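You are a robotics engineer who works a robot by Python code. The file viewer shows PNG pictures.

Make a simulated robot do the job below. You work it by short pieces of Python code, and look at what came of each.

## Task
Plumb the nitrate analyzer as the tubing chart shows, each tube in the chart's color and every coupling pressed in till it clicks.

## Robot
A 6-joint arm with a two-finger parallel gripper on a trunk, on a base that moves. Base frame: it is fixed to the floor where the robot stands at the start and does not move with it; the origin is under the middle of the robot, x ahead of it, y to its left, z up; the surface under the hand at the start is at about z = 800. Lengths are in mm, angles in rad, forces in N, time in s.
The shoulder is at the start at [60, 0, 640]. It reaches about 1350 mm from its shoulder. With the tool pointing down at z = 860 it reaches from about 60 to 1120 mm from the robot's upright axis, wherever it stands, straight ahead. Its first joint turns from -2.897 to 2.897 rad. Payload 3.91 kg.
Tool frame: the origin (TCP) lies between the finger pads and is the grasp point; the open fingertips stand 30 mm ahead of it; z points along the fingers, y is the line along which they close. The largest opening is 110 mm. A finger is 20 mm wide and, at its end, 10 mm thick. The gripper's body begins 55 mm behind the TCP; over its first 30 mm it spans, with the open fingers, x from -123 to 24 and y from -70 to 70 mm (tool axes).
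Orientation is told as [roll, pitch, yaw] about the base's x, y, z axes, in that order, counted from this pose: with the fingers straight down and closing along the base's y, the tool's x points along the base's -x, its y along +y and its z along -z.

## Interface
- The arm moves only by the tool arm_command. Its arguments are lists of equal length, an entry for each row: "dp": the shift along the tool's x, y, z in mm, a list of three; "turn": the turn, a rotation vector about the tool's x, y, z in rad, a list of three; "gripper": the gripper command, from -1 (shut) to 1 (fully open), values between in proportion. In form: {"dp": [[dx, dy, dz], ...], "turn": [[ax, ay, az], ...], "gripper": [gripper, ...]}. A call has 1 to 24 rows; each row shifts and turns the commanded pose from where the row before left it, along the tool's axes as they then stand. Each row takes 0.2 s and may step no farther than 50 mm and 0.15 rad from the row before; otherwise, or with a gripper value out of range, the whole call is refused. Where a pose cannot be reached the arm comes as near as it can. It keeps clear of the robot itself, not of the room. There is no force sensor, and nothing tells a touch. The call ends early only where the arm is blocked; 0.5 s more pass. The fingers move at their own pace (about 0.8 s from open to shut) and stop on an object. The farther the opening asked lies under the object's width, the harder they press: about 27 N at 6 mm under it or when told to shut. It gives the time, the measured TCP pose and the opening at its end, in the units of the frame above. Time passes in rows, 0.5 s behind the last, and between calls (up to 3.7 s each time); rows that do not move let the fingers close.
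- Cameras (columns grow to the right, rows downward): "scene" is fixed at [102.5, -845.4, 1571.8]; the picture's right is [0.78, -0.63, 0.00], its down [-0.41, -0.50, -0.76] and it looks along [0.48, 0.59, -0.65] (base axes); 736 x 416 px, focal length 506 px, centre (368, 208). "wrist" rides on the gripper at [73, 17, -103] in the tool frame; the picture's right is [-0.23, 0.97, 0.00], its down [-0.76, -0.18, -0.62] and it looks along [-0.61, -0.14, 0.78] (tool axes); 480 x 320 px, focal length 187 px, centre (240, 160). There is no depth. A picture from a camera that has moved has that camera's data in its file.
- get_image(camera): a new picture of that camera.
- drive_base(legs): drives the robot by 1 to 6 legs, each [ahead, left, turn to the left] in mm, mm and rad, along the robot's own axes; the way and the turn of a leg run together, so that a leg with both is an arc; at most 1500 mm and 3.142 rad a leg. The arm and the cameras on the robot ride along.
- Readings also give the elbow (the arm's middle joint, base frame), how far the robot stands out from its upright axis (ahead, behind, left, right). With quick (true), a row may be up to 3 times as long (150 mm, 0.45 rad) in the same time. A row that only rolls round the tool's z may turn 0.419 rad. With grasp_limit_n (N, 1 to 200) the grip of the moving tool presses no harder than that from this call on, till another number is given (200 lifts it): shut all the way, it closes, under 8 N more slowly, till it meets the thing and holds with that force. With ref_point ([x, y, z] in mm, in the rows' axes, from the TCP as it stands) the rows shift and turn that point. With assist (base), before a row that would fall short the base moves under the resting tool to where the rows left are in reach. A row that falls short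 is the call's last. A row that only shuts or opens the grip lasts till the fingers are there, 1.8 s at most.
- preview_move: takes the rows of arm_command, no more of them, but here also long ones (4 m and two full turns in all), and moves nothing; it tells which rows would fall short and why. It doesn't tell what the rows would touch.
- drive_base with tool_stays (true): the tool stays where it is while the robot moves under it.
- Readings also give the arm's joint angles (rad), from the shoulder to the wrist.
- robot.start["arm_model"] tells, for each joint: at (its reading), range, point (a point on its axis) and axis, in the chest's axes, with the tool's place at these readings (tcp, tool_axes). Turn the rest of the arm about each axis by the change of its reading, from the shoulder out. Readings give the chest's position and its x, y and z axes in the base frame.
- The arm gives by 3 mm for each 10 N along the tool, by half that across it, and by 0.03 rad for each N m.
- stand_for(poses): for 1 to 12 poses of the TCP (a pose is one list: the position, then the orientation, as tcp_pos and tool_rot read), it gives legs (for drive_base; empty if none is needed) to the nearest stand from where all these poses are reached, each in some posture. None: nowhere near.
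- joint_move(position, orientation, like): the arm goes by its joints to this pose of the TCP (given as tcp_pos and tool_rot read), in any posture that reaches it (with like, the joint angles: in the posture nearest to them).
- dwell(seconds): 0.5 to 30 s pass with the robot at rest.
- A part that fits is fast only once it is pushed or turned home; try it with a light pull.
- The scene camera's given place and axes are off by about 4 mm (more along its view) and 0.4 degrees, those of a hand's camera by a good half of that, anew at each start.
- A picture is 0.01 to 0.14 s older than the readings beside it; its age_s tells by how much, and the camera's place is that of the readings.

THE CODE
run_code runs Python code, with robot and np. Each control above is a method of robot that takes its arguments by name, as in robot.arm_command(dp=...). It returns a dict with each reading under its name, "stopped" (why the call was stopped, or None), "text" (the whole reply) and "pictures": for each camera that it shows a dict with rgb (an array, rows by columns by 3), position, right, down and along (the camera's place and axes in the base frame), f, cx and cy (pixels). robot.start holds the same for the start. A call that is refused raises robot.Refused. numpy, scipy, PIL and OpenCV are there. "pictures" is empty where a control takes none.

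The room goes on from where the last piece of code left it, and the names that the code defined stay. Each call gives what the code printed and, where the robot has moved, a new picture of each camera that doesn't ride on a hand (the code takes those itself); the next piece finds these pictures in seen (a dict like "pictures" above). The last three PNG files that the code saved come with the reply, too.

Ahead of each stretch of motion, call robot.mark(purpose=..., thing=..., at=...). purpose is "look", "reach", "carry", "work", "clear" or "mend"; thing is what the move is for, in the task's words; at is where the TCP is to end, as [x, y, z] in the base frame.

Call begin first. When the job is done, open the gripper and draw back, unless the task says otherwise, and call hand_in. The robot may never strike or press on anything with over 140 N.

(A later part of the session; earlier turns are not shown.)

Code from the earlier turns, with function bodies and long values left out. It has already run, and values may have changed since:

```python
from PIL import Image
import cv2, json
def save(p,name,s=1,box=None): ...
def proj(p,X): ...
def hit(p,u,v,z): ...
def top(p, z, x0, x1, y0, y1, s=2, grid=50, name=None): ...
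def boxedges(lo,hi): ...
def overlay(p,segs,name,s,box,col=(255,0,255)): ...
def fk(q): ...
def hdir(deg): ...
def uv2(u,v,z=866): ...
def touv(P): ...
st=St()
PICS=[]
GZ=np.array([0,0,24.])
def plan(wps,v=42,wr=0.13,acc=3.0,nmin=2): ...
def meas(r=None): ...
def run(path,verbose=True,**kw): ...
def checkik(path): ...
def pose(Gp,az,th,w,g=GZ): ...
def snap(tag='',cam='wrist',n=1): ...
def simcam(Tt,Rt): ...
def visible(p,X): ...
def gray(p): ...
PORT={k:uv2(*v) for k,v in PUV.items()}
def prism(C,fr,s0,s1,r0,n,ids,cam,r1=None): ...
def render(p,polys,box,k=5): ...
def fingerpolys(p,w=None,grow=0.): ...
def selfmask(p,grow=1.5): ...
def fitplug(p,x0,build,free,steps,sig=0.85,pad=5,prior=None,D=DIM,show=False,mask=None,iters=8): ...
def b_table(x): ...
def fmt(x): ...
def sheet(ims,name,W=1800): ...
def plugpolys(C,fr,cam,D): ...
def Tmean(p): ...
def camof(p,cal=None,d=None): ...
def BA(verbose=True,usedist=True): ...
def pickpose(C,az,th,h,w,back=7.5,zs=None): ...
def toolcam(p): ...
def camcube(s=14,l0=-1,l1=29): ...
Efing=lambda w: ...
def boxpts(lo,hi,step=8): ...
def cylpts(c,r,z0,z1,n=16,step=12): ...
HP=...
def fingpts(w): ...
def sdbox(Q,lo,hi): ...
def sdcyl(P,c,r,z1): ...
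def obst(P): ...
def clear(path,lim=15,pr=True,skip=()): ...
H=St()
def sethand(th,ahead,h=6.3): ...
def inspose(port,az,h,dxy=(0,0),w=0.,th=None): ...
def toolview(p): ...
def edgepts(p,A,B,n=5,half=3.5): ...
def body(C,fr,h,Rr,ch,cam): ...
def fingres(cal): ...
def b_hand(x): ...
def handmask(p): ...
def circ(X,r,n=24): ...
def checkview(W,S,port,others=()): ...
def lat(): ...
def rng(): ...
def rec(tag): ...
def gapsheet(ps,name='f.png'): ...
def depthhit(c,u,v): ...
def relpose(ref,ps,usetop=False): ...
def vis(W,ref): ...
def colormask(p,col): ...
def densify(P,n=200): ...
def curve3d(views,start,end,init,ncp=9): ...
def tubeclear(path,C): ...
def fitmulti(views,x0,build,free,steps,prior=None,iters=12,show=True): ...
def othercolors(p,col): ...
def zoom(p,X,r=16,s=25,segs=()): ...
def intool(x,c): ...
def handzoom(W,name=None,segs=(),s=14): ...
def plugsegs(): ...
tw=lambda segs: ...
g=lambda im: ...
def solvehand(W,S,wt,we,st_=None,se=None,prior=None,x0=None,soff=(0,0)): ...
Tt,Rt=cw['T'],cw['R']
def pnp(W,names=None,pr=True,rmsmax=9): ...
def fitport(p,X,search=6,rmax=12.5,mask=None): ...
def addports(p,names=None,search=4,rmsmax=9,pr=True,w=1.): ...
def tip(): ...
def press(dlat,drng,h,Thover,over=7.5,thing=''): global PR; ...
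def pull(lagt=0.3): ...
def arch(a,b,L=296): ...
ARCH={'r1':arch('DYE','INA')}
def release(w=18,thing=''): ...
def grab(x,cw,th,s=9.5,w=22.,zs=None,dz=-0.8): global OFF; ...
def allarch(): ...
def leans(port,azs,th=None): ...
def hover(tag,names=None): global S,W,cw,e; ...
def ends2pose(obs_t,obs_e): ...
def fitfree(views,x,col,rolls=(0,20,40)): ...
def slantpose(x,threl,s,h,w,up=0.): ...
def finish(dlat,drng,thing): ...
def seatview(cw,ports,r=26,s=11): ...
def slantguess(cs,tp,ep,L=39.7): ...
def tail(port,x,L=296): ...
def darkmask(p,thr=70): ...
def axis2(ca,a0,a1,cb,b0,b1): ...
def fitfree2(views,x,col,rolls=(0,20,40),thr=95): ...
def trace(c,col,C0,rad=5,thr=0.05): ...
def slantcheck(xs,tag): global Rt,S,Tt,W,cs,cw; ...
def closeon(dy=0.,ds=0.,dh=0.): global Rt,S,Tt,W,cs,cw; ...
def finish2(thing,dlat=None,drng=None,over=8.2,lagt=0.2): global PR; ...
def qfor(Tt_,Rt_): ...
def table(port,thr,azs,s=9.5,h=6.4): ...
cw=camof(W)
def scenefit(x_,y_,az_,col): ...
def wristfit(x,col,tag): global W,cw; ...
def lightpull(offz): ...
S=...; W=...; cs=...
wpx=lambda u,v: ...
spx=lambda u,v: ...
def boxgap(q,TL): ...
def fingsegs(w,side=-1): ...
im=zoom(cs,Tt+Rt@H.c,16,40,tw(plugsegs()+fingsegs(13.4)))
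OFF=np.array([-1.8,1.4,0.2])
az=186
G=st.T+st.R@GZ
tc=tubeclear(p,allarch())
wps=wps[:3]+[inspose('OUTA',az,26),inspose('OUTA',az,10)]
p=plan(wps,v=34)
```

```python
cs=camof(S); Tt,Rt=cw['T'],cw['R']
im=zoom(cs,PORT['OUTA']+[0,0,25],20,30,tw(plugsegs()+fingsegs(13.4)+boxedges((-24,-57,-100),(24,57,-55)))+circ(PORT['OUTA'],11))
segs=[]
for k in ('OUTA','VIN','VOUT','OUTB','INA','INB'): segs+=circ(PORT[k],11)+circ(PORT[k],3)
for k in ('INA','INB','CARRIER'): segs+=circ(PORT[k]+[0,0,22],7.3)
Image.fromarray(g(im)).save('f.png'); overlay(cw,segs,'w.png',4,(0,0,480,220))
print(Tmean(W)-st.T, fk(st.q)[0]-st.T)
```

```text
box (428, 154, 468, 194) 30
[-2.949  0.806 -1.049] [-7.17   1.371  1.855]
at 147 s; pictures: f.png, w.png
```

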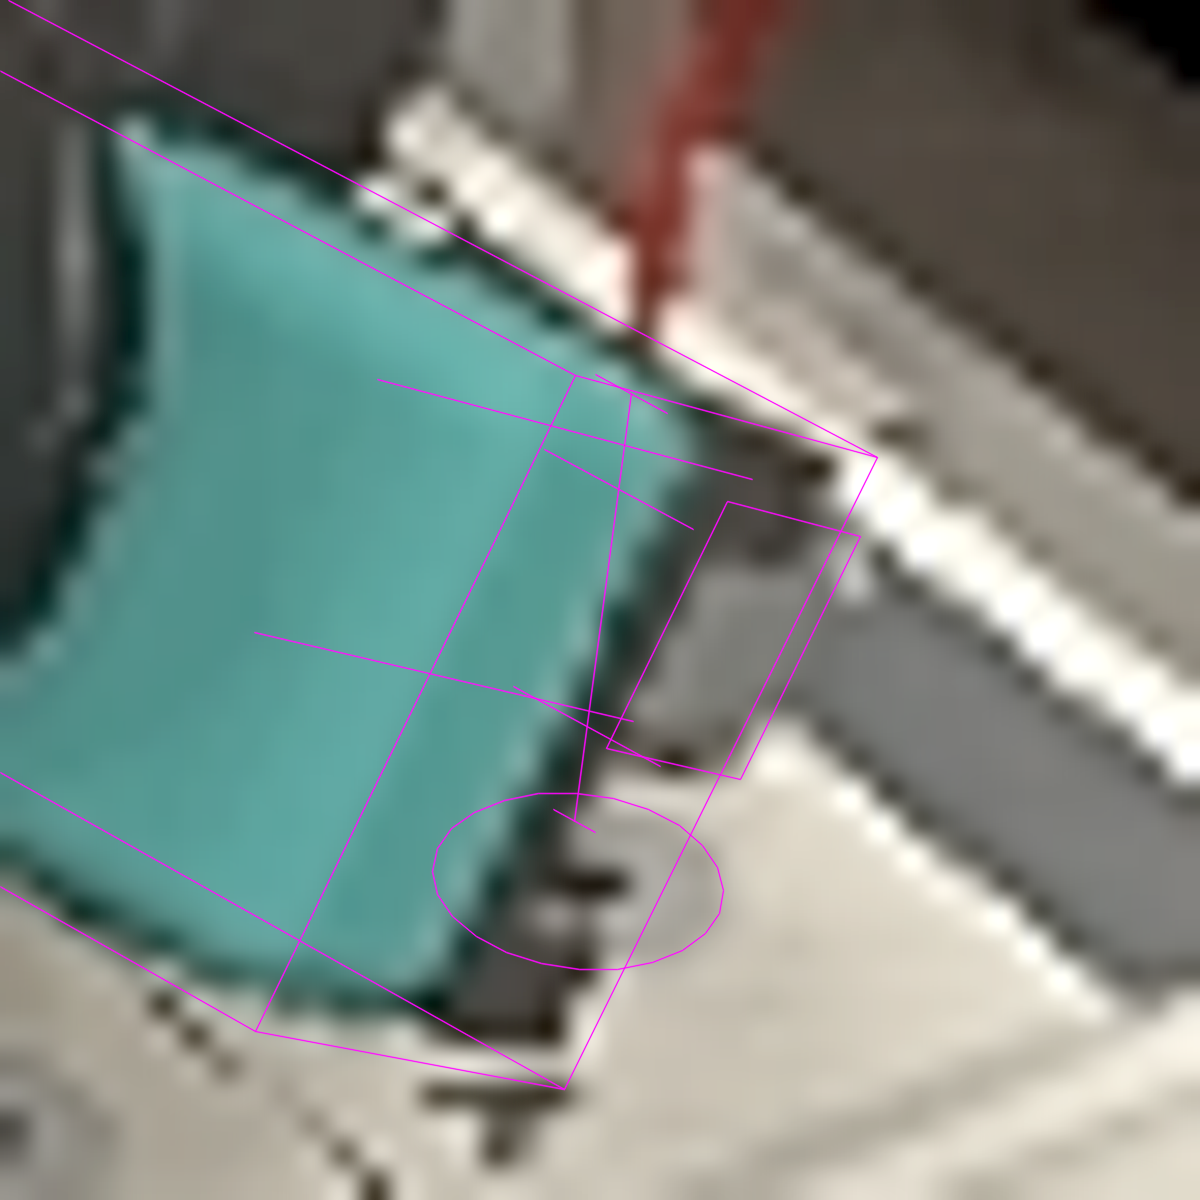

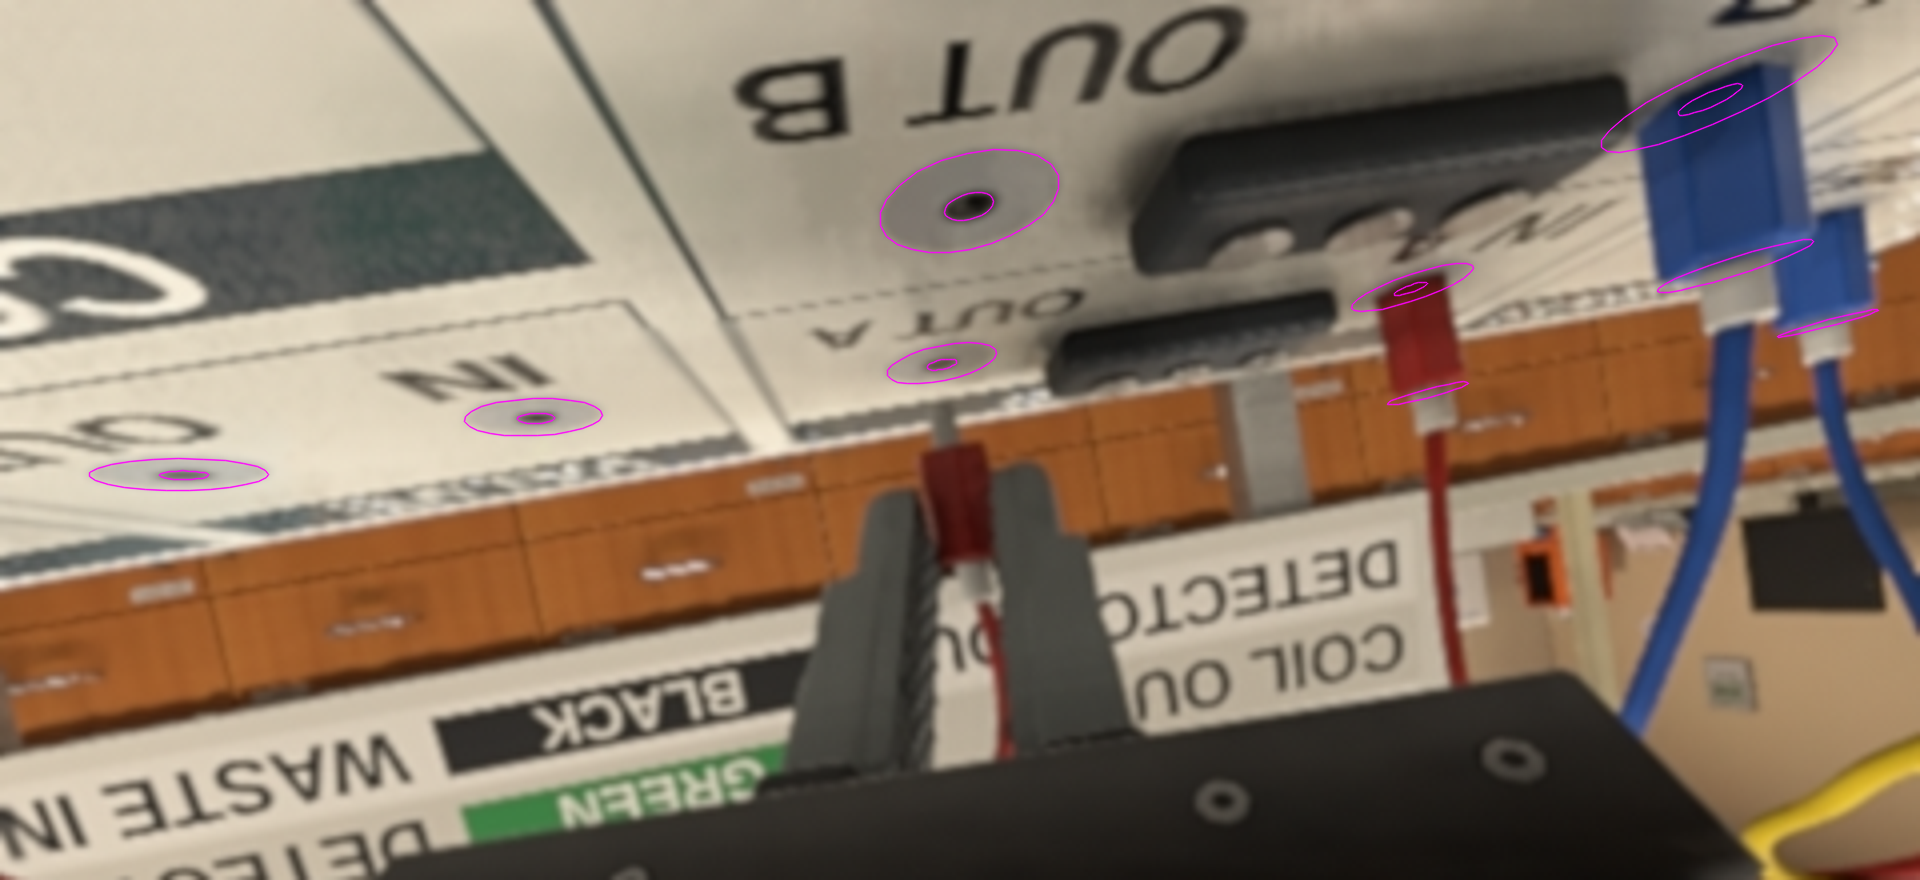

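```python
finish2('red coupling in PUMP OUT A',dlat=0.4,drng=3.1,lagt=1.2)
```

```text
e lat -0.39 rng -3.34 h 8.19 -> 0.40 3.10 az -174.0
press cmd z 883.3 lag 6.96 lat 1.69 rng -4.06 pitch -0.0193 tip [ 1.4   0.66 -9.6 ] w 13.3
pull cmd z 889.9 lag 0.82 lat 1.22 rng -3.63 pitch -0.0023 tip [ 1.19  0.26 -9.54] w 13.3
at 150 s; pictures: scene, f.png
```

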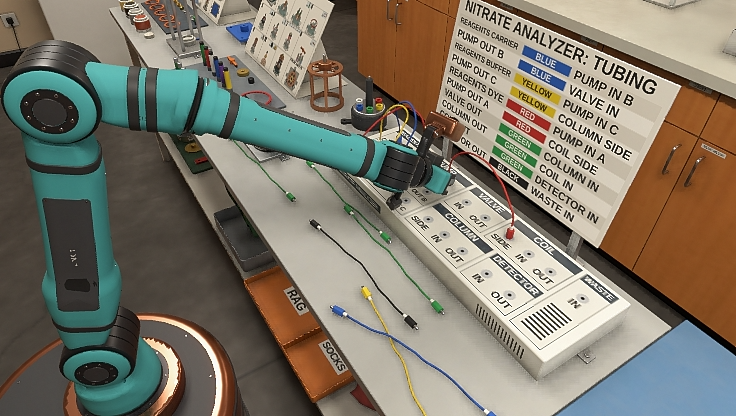

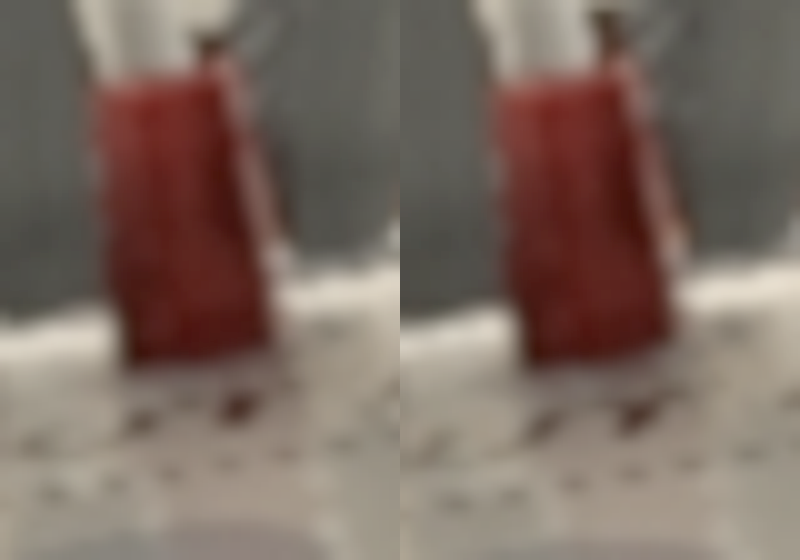

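```python
x=scenefit(437,-350,105,'blue'); S=PICS[-1]; cs=camof(S)
im=top(cs,803,380,720,-720,-200,s=3,grid=50)
q=pickpose([x['x'],x['y']],x['az'],31,0,22,12.5)
def foot(im,q,x1,y1,s,parts=('copper',),zmax=20):
    for nm in parts:
        Q=q[0]+OFF+HP[nm]@q[1].T; Q=Q[Q[:,2]<800+zmax]
        for P_ in Q: cv2.circle(im,(int((y1-P_[1])*s),int((x1-P_[0])*s)),2,(255,0,0) if P_[2]<810 else (255,160,0),-1)
foot(im,q,720,-200,3); Image.fromarray(im).save('s.png')
```

```text
scene {'x': 437.14, 'y': -353.56, 'z': 806.2, 'az': 107.18, 'rms': [28.37], 'sd': [0.22, 0.21, 0.75]}
at 150 s; pictures: s.png
```

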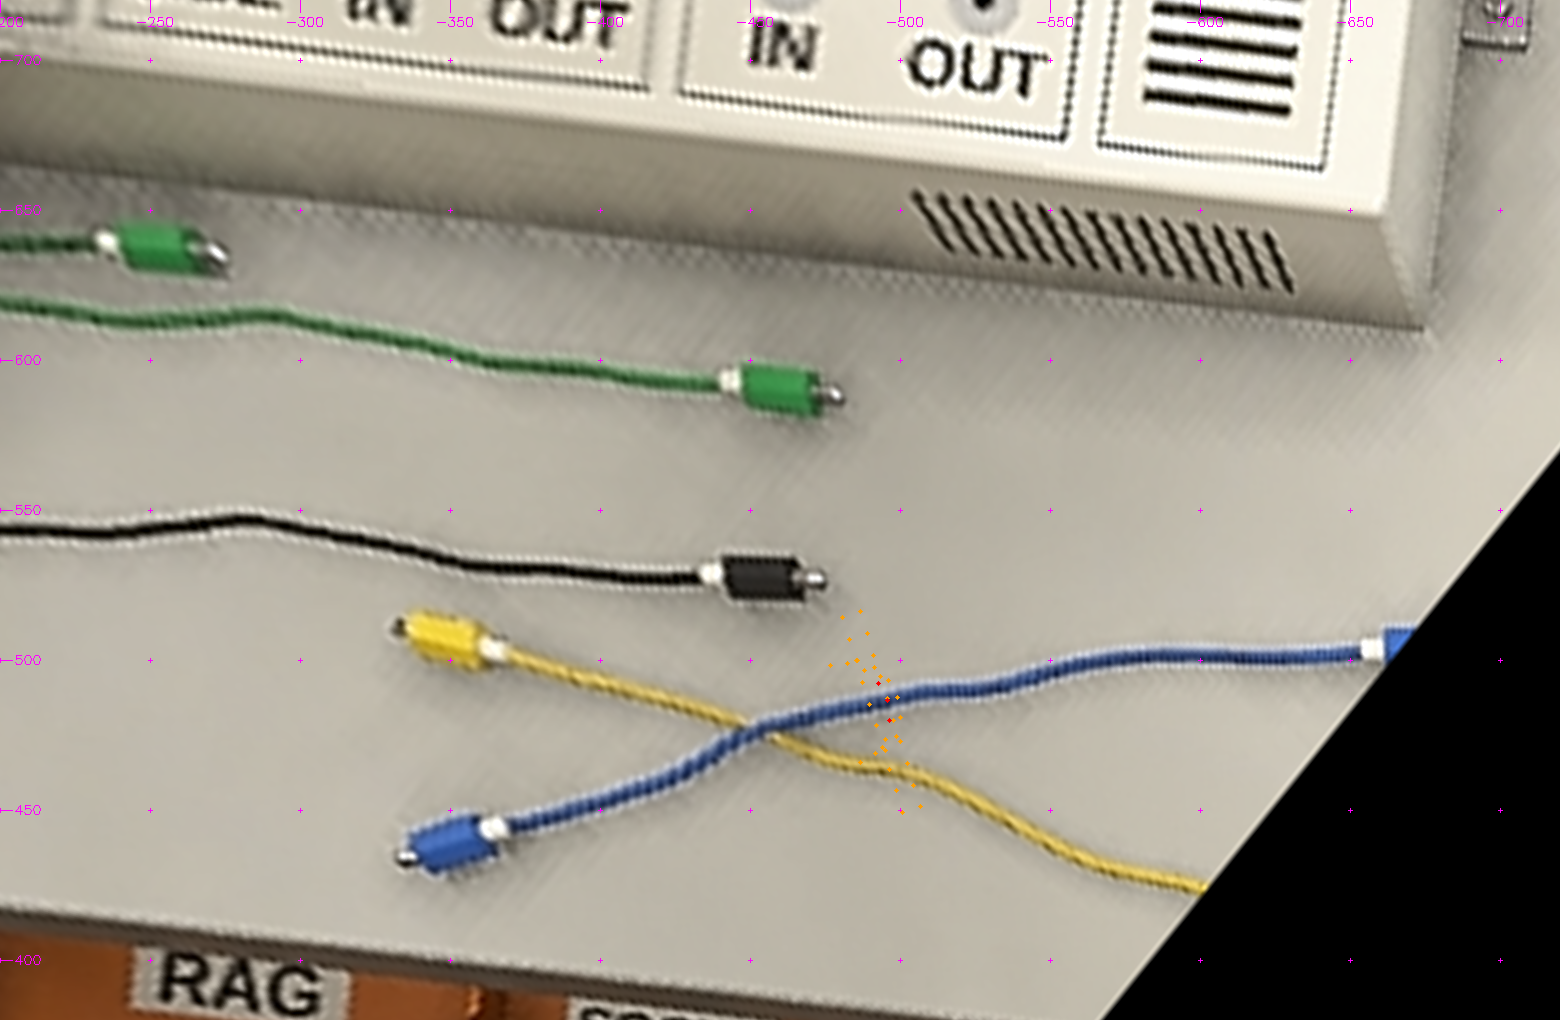

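```python
ARCH['r2']=arch('OUTA','KSIDE'); C=np.array([x['x'],x['y']]); az=x['az']
back=(st.T+[0,0,-.7]-st.R[:,2]*35,st.R,17.5); OFF=np.array([-1.6,1.2,1.0])
wps=[back,pose(uv2(275,45,935),176,-40,22),pose(uv2(345,-120,925),138,0,24),pickpose(C,az+5,26,62,24,26),pickpose(C,az,31.5,30,24,12)]
p=plan(wps,v=44,wr=0.135); checkik(p); c_=clear(p[2:],25); tc=[tubeclear([k],allarch())[0] for k in p[2:12]]; print(tc)
if min(tc)>10 and all(c[0]>8 for c in c_):
    H.port='OUTA'; back=release(17.5,'red coupling in PUMP OUT A'); p=plan([back]+wps[1:],v=44,wr=0.135)
    robot.mark(purpose='reach',thing='second blue tube, first coupling',at=pickpose(C,az,31.5,-0.8,22,12)[0].round().tolist()); run(p); x=wristfit(x,'blue','B2l')
    S=snap('r2 arch','scene',n=6); cs=camof(S); overlay(cs,list(zip(ARCH['r2'][:-1],ARCH['r2'][1:])),'s.png',10,(410,130,540,250))
```

```text
rows 19 max joint step 0.33 min j5 0.49 ok [0.85 0.12 1.89 0.21 1.65 0.38]
clear []
[54.6, 84.2, 103.3, 118.6, 134.2, 137.3, 142.0, 147.0, 154.1, 166.1]
w 17.1
t 155.3 rows 19 tcp [ 442.7 -372.8  861.2] err [-1.7  0.3  1.4] rot err [0.    0.003 0.005] w 23.7 
wrist {'x': 437.63, 'y': -353.87, 'z': 806.2, 'az': 106.93, 'rms': [8.05], 'sd': [0.08, 0.07, 0.34]}
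at 155 s; pictures: scene, f.png, s.png
```

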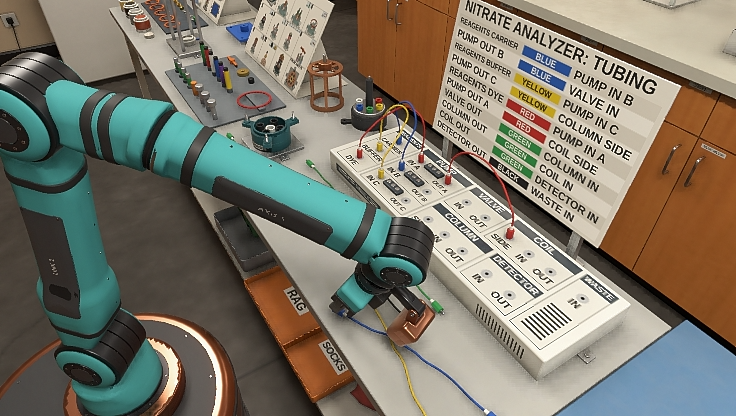

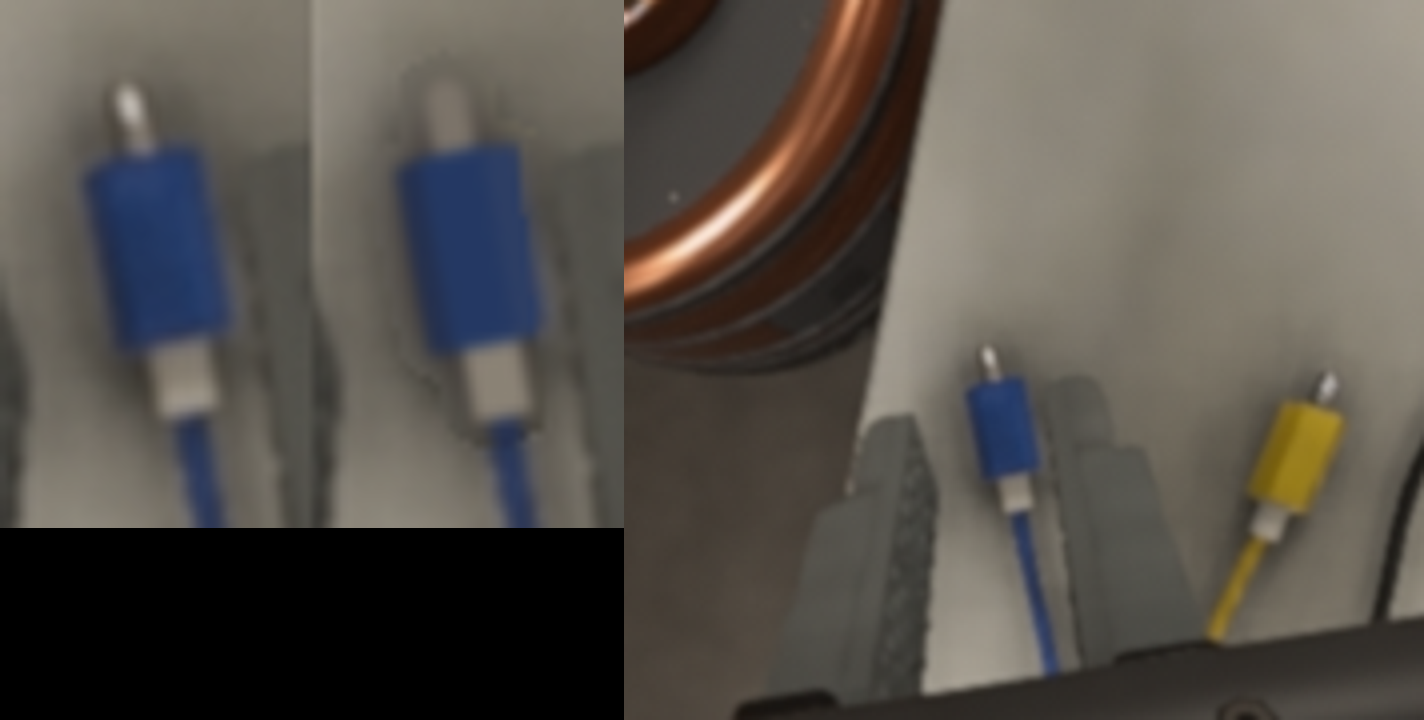

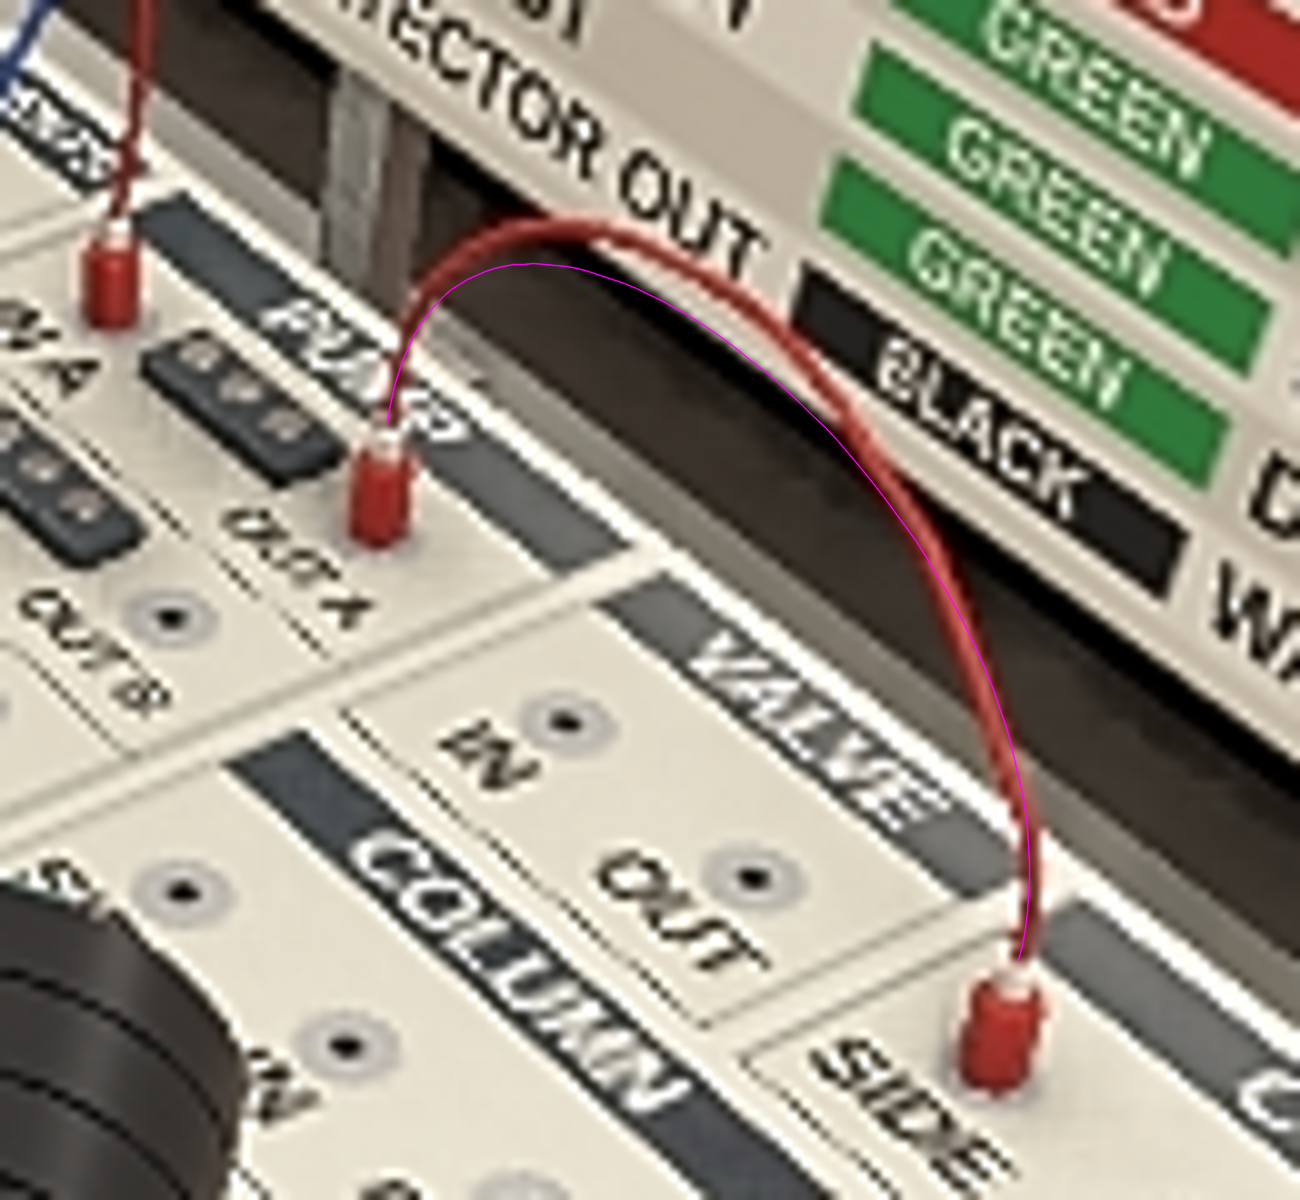

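```python
W=grab(x,cw,31.5,s=12.,w=22.)
```

```text
clear [(6.1, ('copper', 'table'), 0)]
P1 [ 441.843 -365.075  799.869] lag [-1.3  1.4  2.2]
width 13.6 P1 [ 441.565 -365.02   799.515]
at 158 s; pictures: scene, f.png
```

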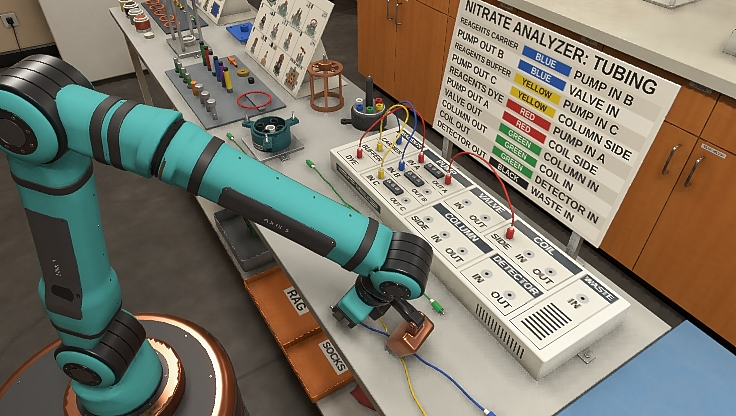

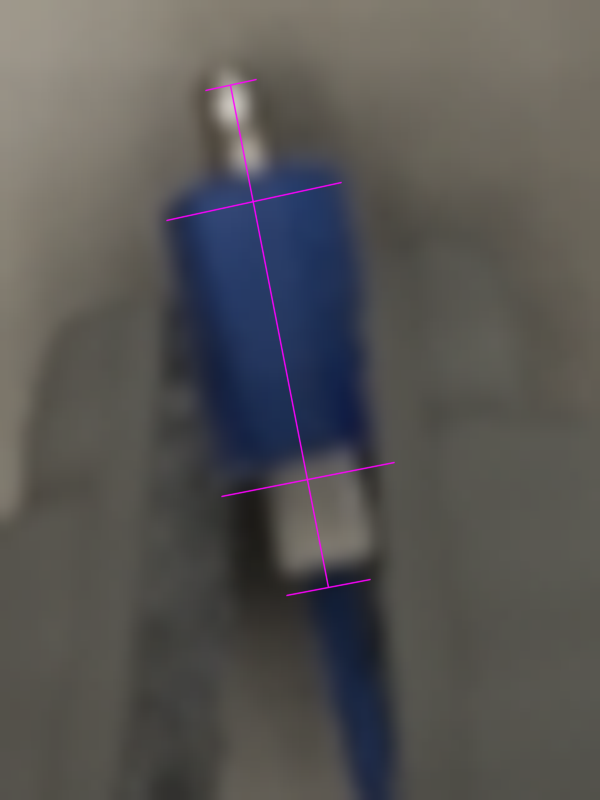

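```python
sethand(31.5,13.6,6.6); H.y=.6; H.port='VIN'; OFF=np.array([-3.2,1.2,-0.2]); az=171
G=st.T+st.R@GZ
wps=[pose(G+[6,-2,48],110,22,0),pose(uv2(388,-70,925),143,-15,0),pose(uv2(340,75,922),169,-48,0),inspose('VIN',az,22,dxy=(-6,0)),inspose('VIN',az,10)]
p=plan(wps,v=35); checkik(p); c_=clear(p[3:],24); tc=tubeclear(p,allarch()); print(tc)
if tc[0]>12 and all(c[0]>8 for c in c_):
    robot.mark(purpose='carry',thing='blue tube to VALVE IN',at=p[-1][0].round().tolist()); run(p); hover('VIN')
```

```text
rows 19 max joint step 0.27 min j5 0.30 ok [ 0.49  0.12  1.91  1.21  0.3  -1.38]
clear []
(42.5, 'fingers', 17)
t 161.8 rows 19 tcp [ 782.9 -319.9  910.3] err [-3.1  3.9 -0.6] rot err [-0.001  0.004  0.002] w 13.6 
pnp ['VIN', 'VOUT', 'KIN'] [-0.  -0.4 -0.4  0.5  0.   0. ] res [-0.03  0.04 -0.   -0.05  0.01 -0.01]
lat 1.83 rng -0.36 z 9.70 off [-3.1  3.  -0.4]
tip-port [-0.07  1.87  9.7 ] axis [-0.004 -0.    -1.   ]
at 162 s; pictures: scene, f.png
```

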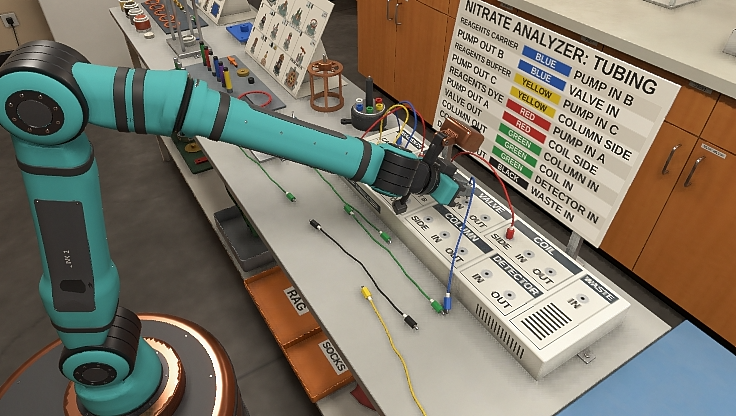

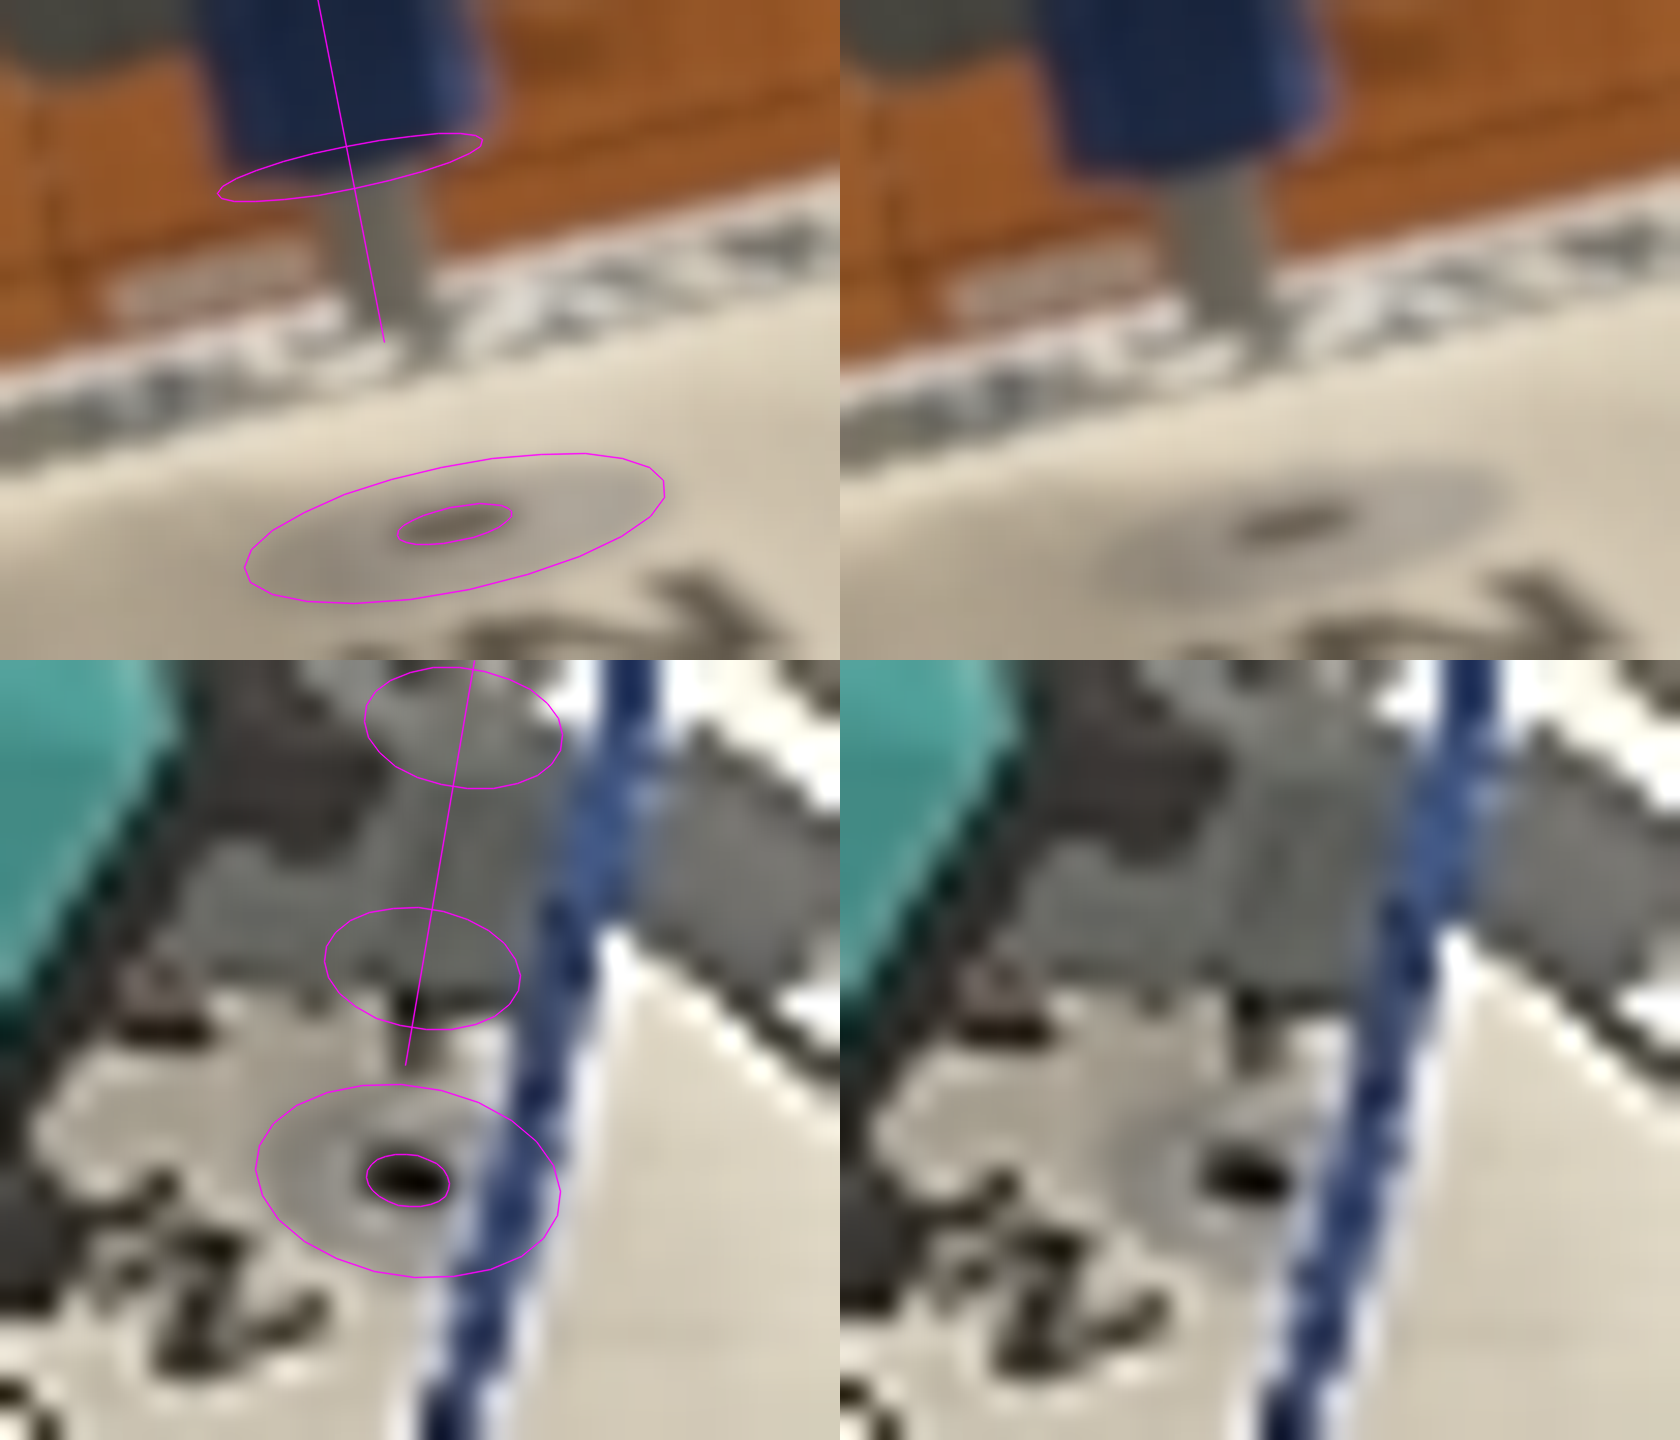

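```python
finish2('blue coupling in VALVE IN',dlat=-1.9,drng=0.1,lagt=1.0)
S=snap('B2r','scene',n=6); cs=camof(S); save(S,'s.png',11,(400,170,520,330))
```

```text
e lat 1.83 rng -0.36 h 9.70 -> -1.90 0.10 az 171.0
press cmd z 883.7 lag 7.02 lat 2.66 rng -3.49 pitch -0.0110 tip [ 0.43  0.11 -9.71] w 13.6
pull cmd z 890.6 lag 0.46 lat 2.19 rng -3.66 pitch 0.0010 tip [-0.28 -0.16 -9.73] w 13.6
at 164 s; pictures: scene, f.png, s.png
```

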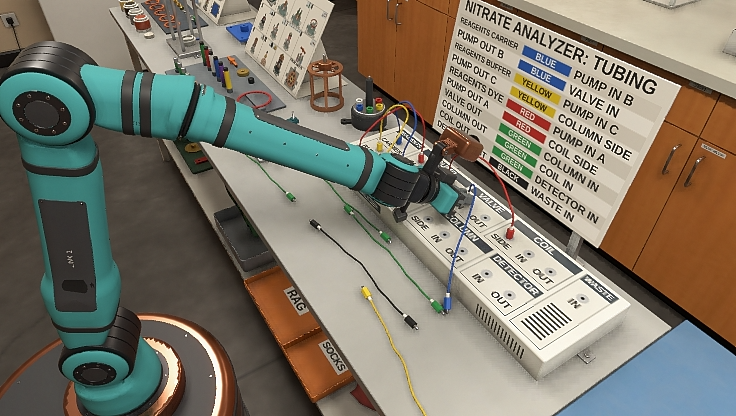

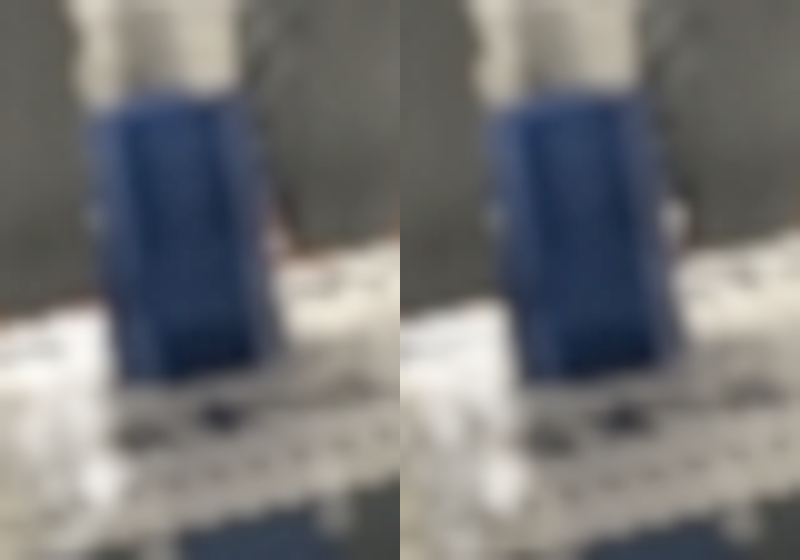

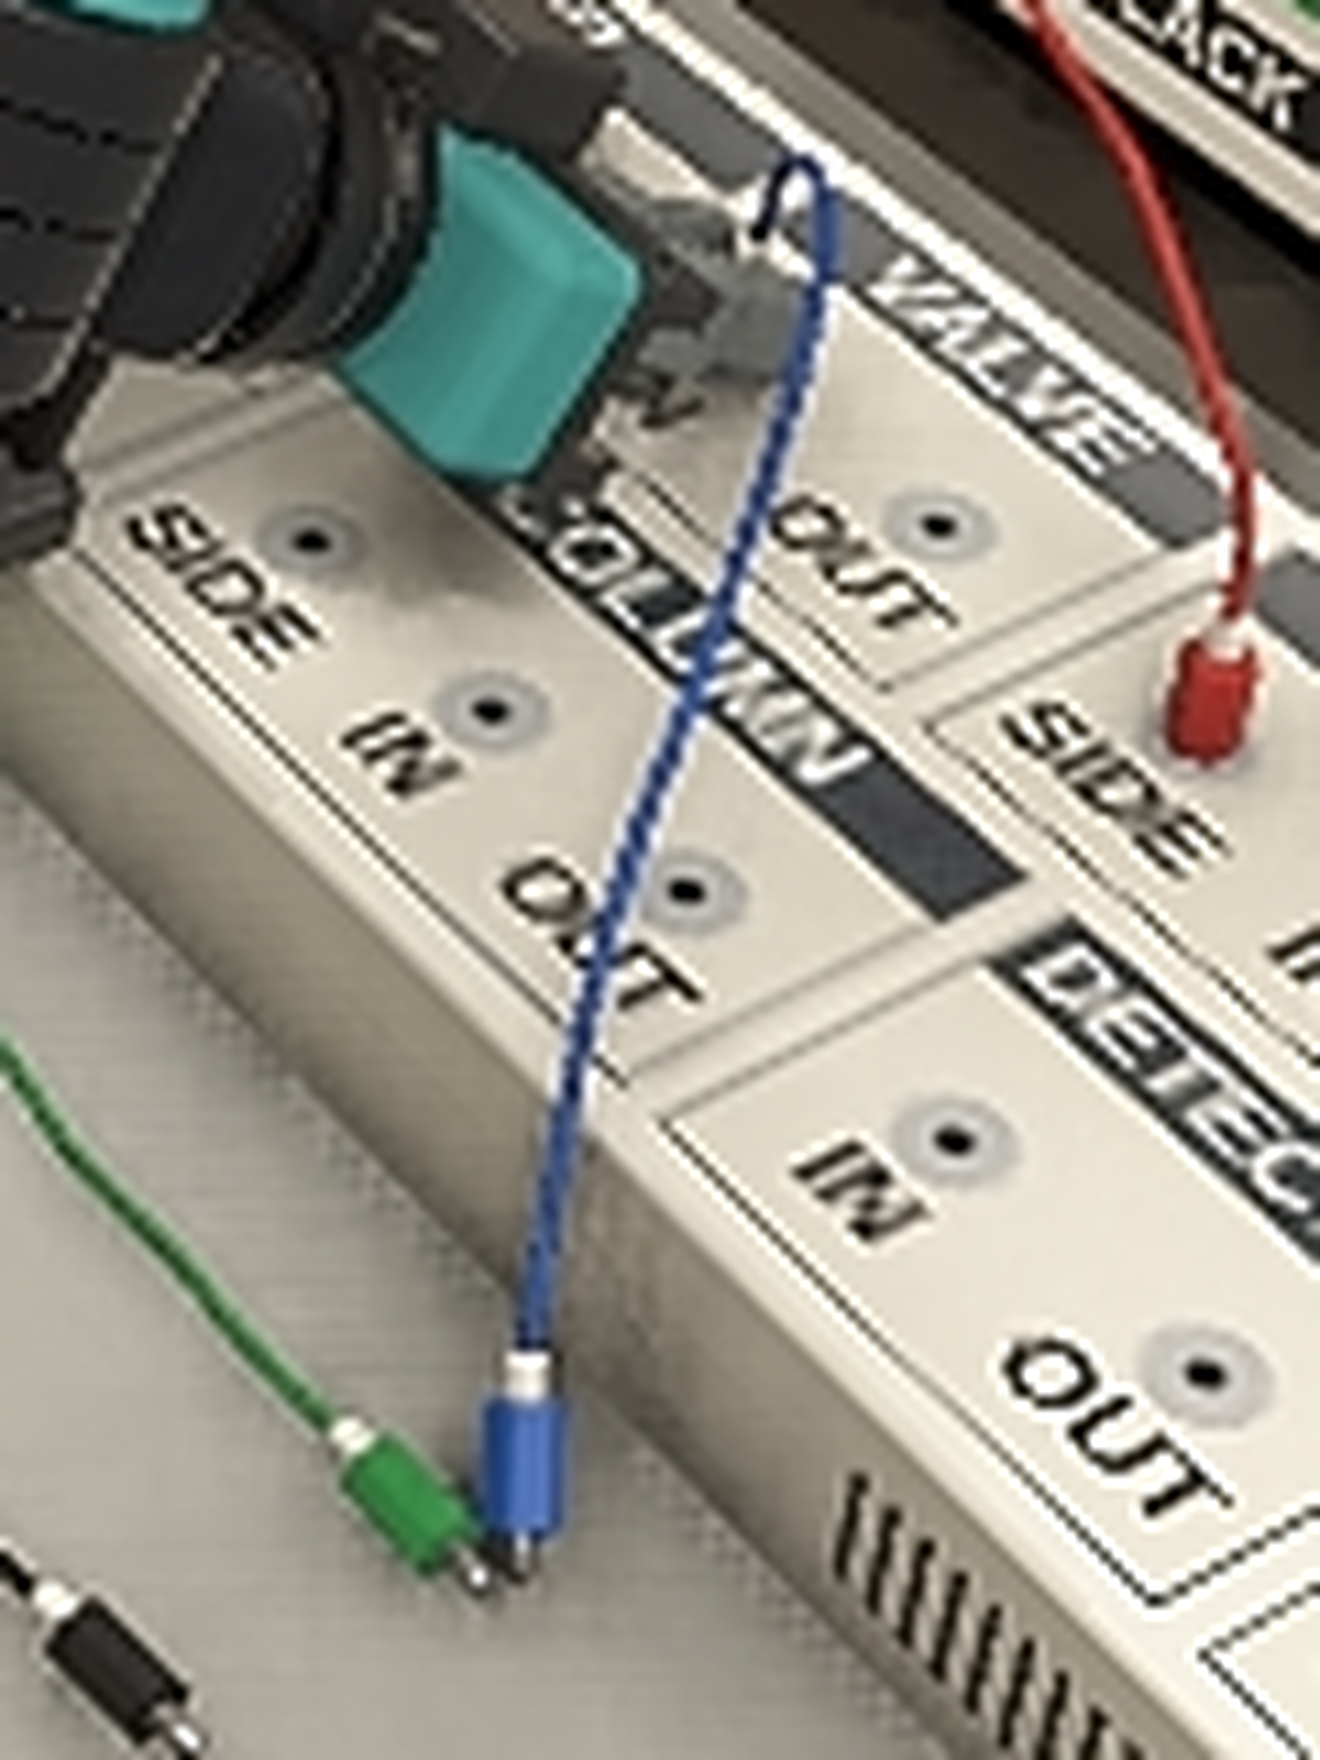

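```python
N=hit(cs,400+518/11,170+1578/11,802.4); print(N,touv(N)); d=N-PORT['VIN']; az0=np.degrees(np.arctan2(d[1],d[0]))%360
a=hdir(az0)*np.cos(np.radians(46))+[0,0,-np.sin(np.radians(46))]; Cc=N-20*a; x0=dict(x=Cc[0],y=Cc[1],z=Cc[2],az=az0,el=-46,roll=0.); print(fmt(x0),proj(cs,N-39.7*a))
TL=densify(tail('VIN',x0),200)
back=(st.T+[0,0,-.7]-st.R[:,2]*35,st.R,20); C0=np.array([x0['x'],x0['y'],0]); X=Cc
for azv,side,ah,th_ in [(195,95,22,-22),(190,90,25,-24)]:
    Gv=C0+hdir(x0['az']-90)*side+hdir(x0['az'])*ah+[0,0,888]
    q=pose(Gv,azv,th_,26); c=simcam(q[0],q[1]); print(Gv.round(),touv(Gv).round(),proj(c,X).round(),visible(c,X),np.linalg.norm(c['position']-X).round())
    p=plan([back,pose(uv2(330,40,925),178,-44,26),q],v=42); checkik(p); clear(p[1:],20); print([tubeclear([k],TL)[0] for k in p])
```

```text
[ 593.92  -482.755  802.4  ] [505.588 -35.77 ]
{'x': 605.1, 'y': -474.51, 'z': 816.79, 'az': 216.4, 'el': -46.0, 'roll': 0.0} [450.687 292.446]
[ 531. -411.  888.] [ 442. -107.] [183. 128.] True 255.0
rows 11 max joint step 0.25 min j5 0.30 ok [ 0.84  0.    1.89  0.39  1.1  -1.25]
clear []
[8.2, 22.7, 28.3, 38.6, 57.4, 75.1, 85.7, 91.5, 94.6, 95.9, 96.4]
[ 532. -417.  888.] [ 448. -106.] [193. 127.] True 255.0
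rows 11 max joint step 0.25 min j5 0.30 ok [ 0.85 -0.    1.91  0.41  1.05 -1.2 ]
clear []
[8.2, 23.0, 28.3, 38.8, 58.4, 75.6, 85.4, 90.6, 93.4, 94.7, 95.3]
at 164 s; pictures: none, as the robot has not moved
```

```python
H.port='VIN'; back=release(20,'blue coupling in VALVE IN')
q=pose([535,-410,886],196,-22,26); p=plan([back,pose(uv2(330,40,925),178,-44,26),q],v=42)
robot.mark(purpose='reach',thing='second blue tube, second coupling',at=[603,-476,846]); run(p)
W=snap('B2r side',n=4); c1=camof(W); S=snap('B2r','scene',n=6); cs=camof(S)
sheet([zoom(c1,X,24,18),zoom(cs,X,14,30)],'f.png'); save(W,'w.png',3)
```

```text
w 19.7
t 168.5 rows 10 tcp [ 524.  -410.7  907.3] err [-2.4  1.8 -1. ] rot err [-0.002  0.    -0.002] w 25.5 
box (155, 103, 203, 151) 18
box (434, 288, 462, 316) 30
at 168 s; pictures: scene, f.png, w.png
```

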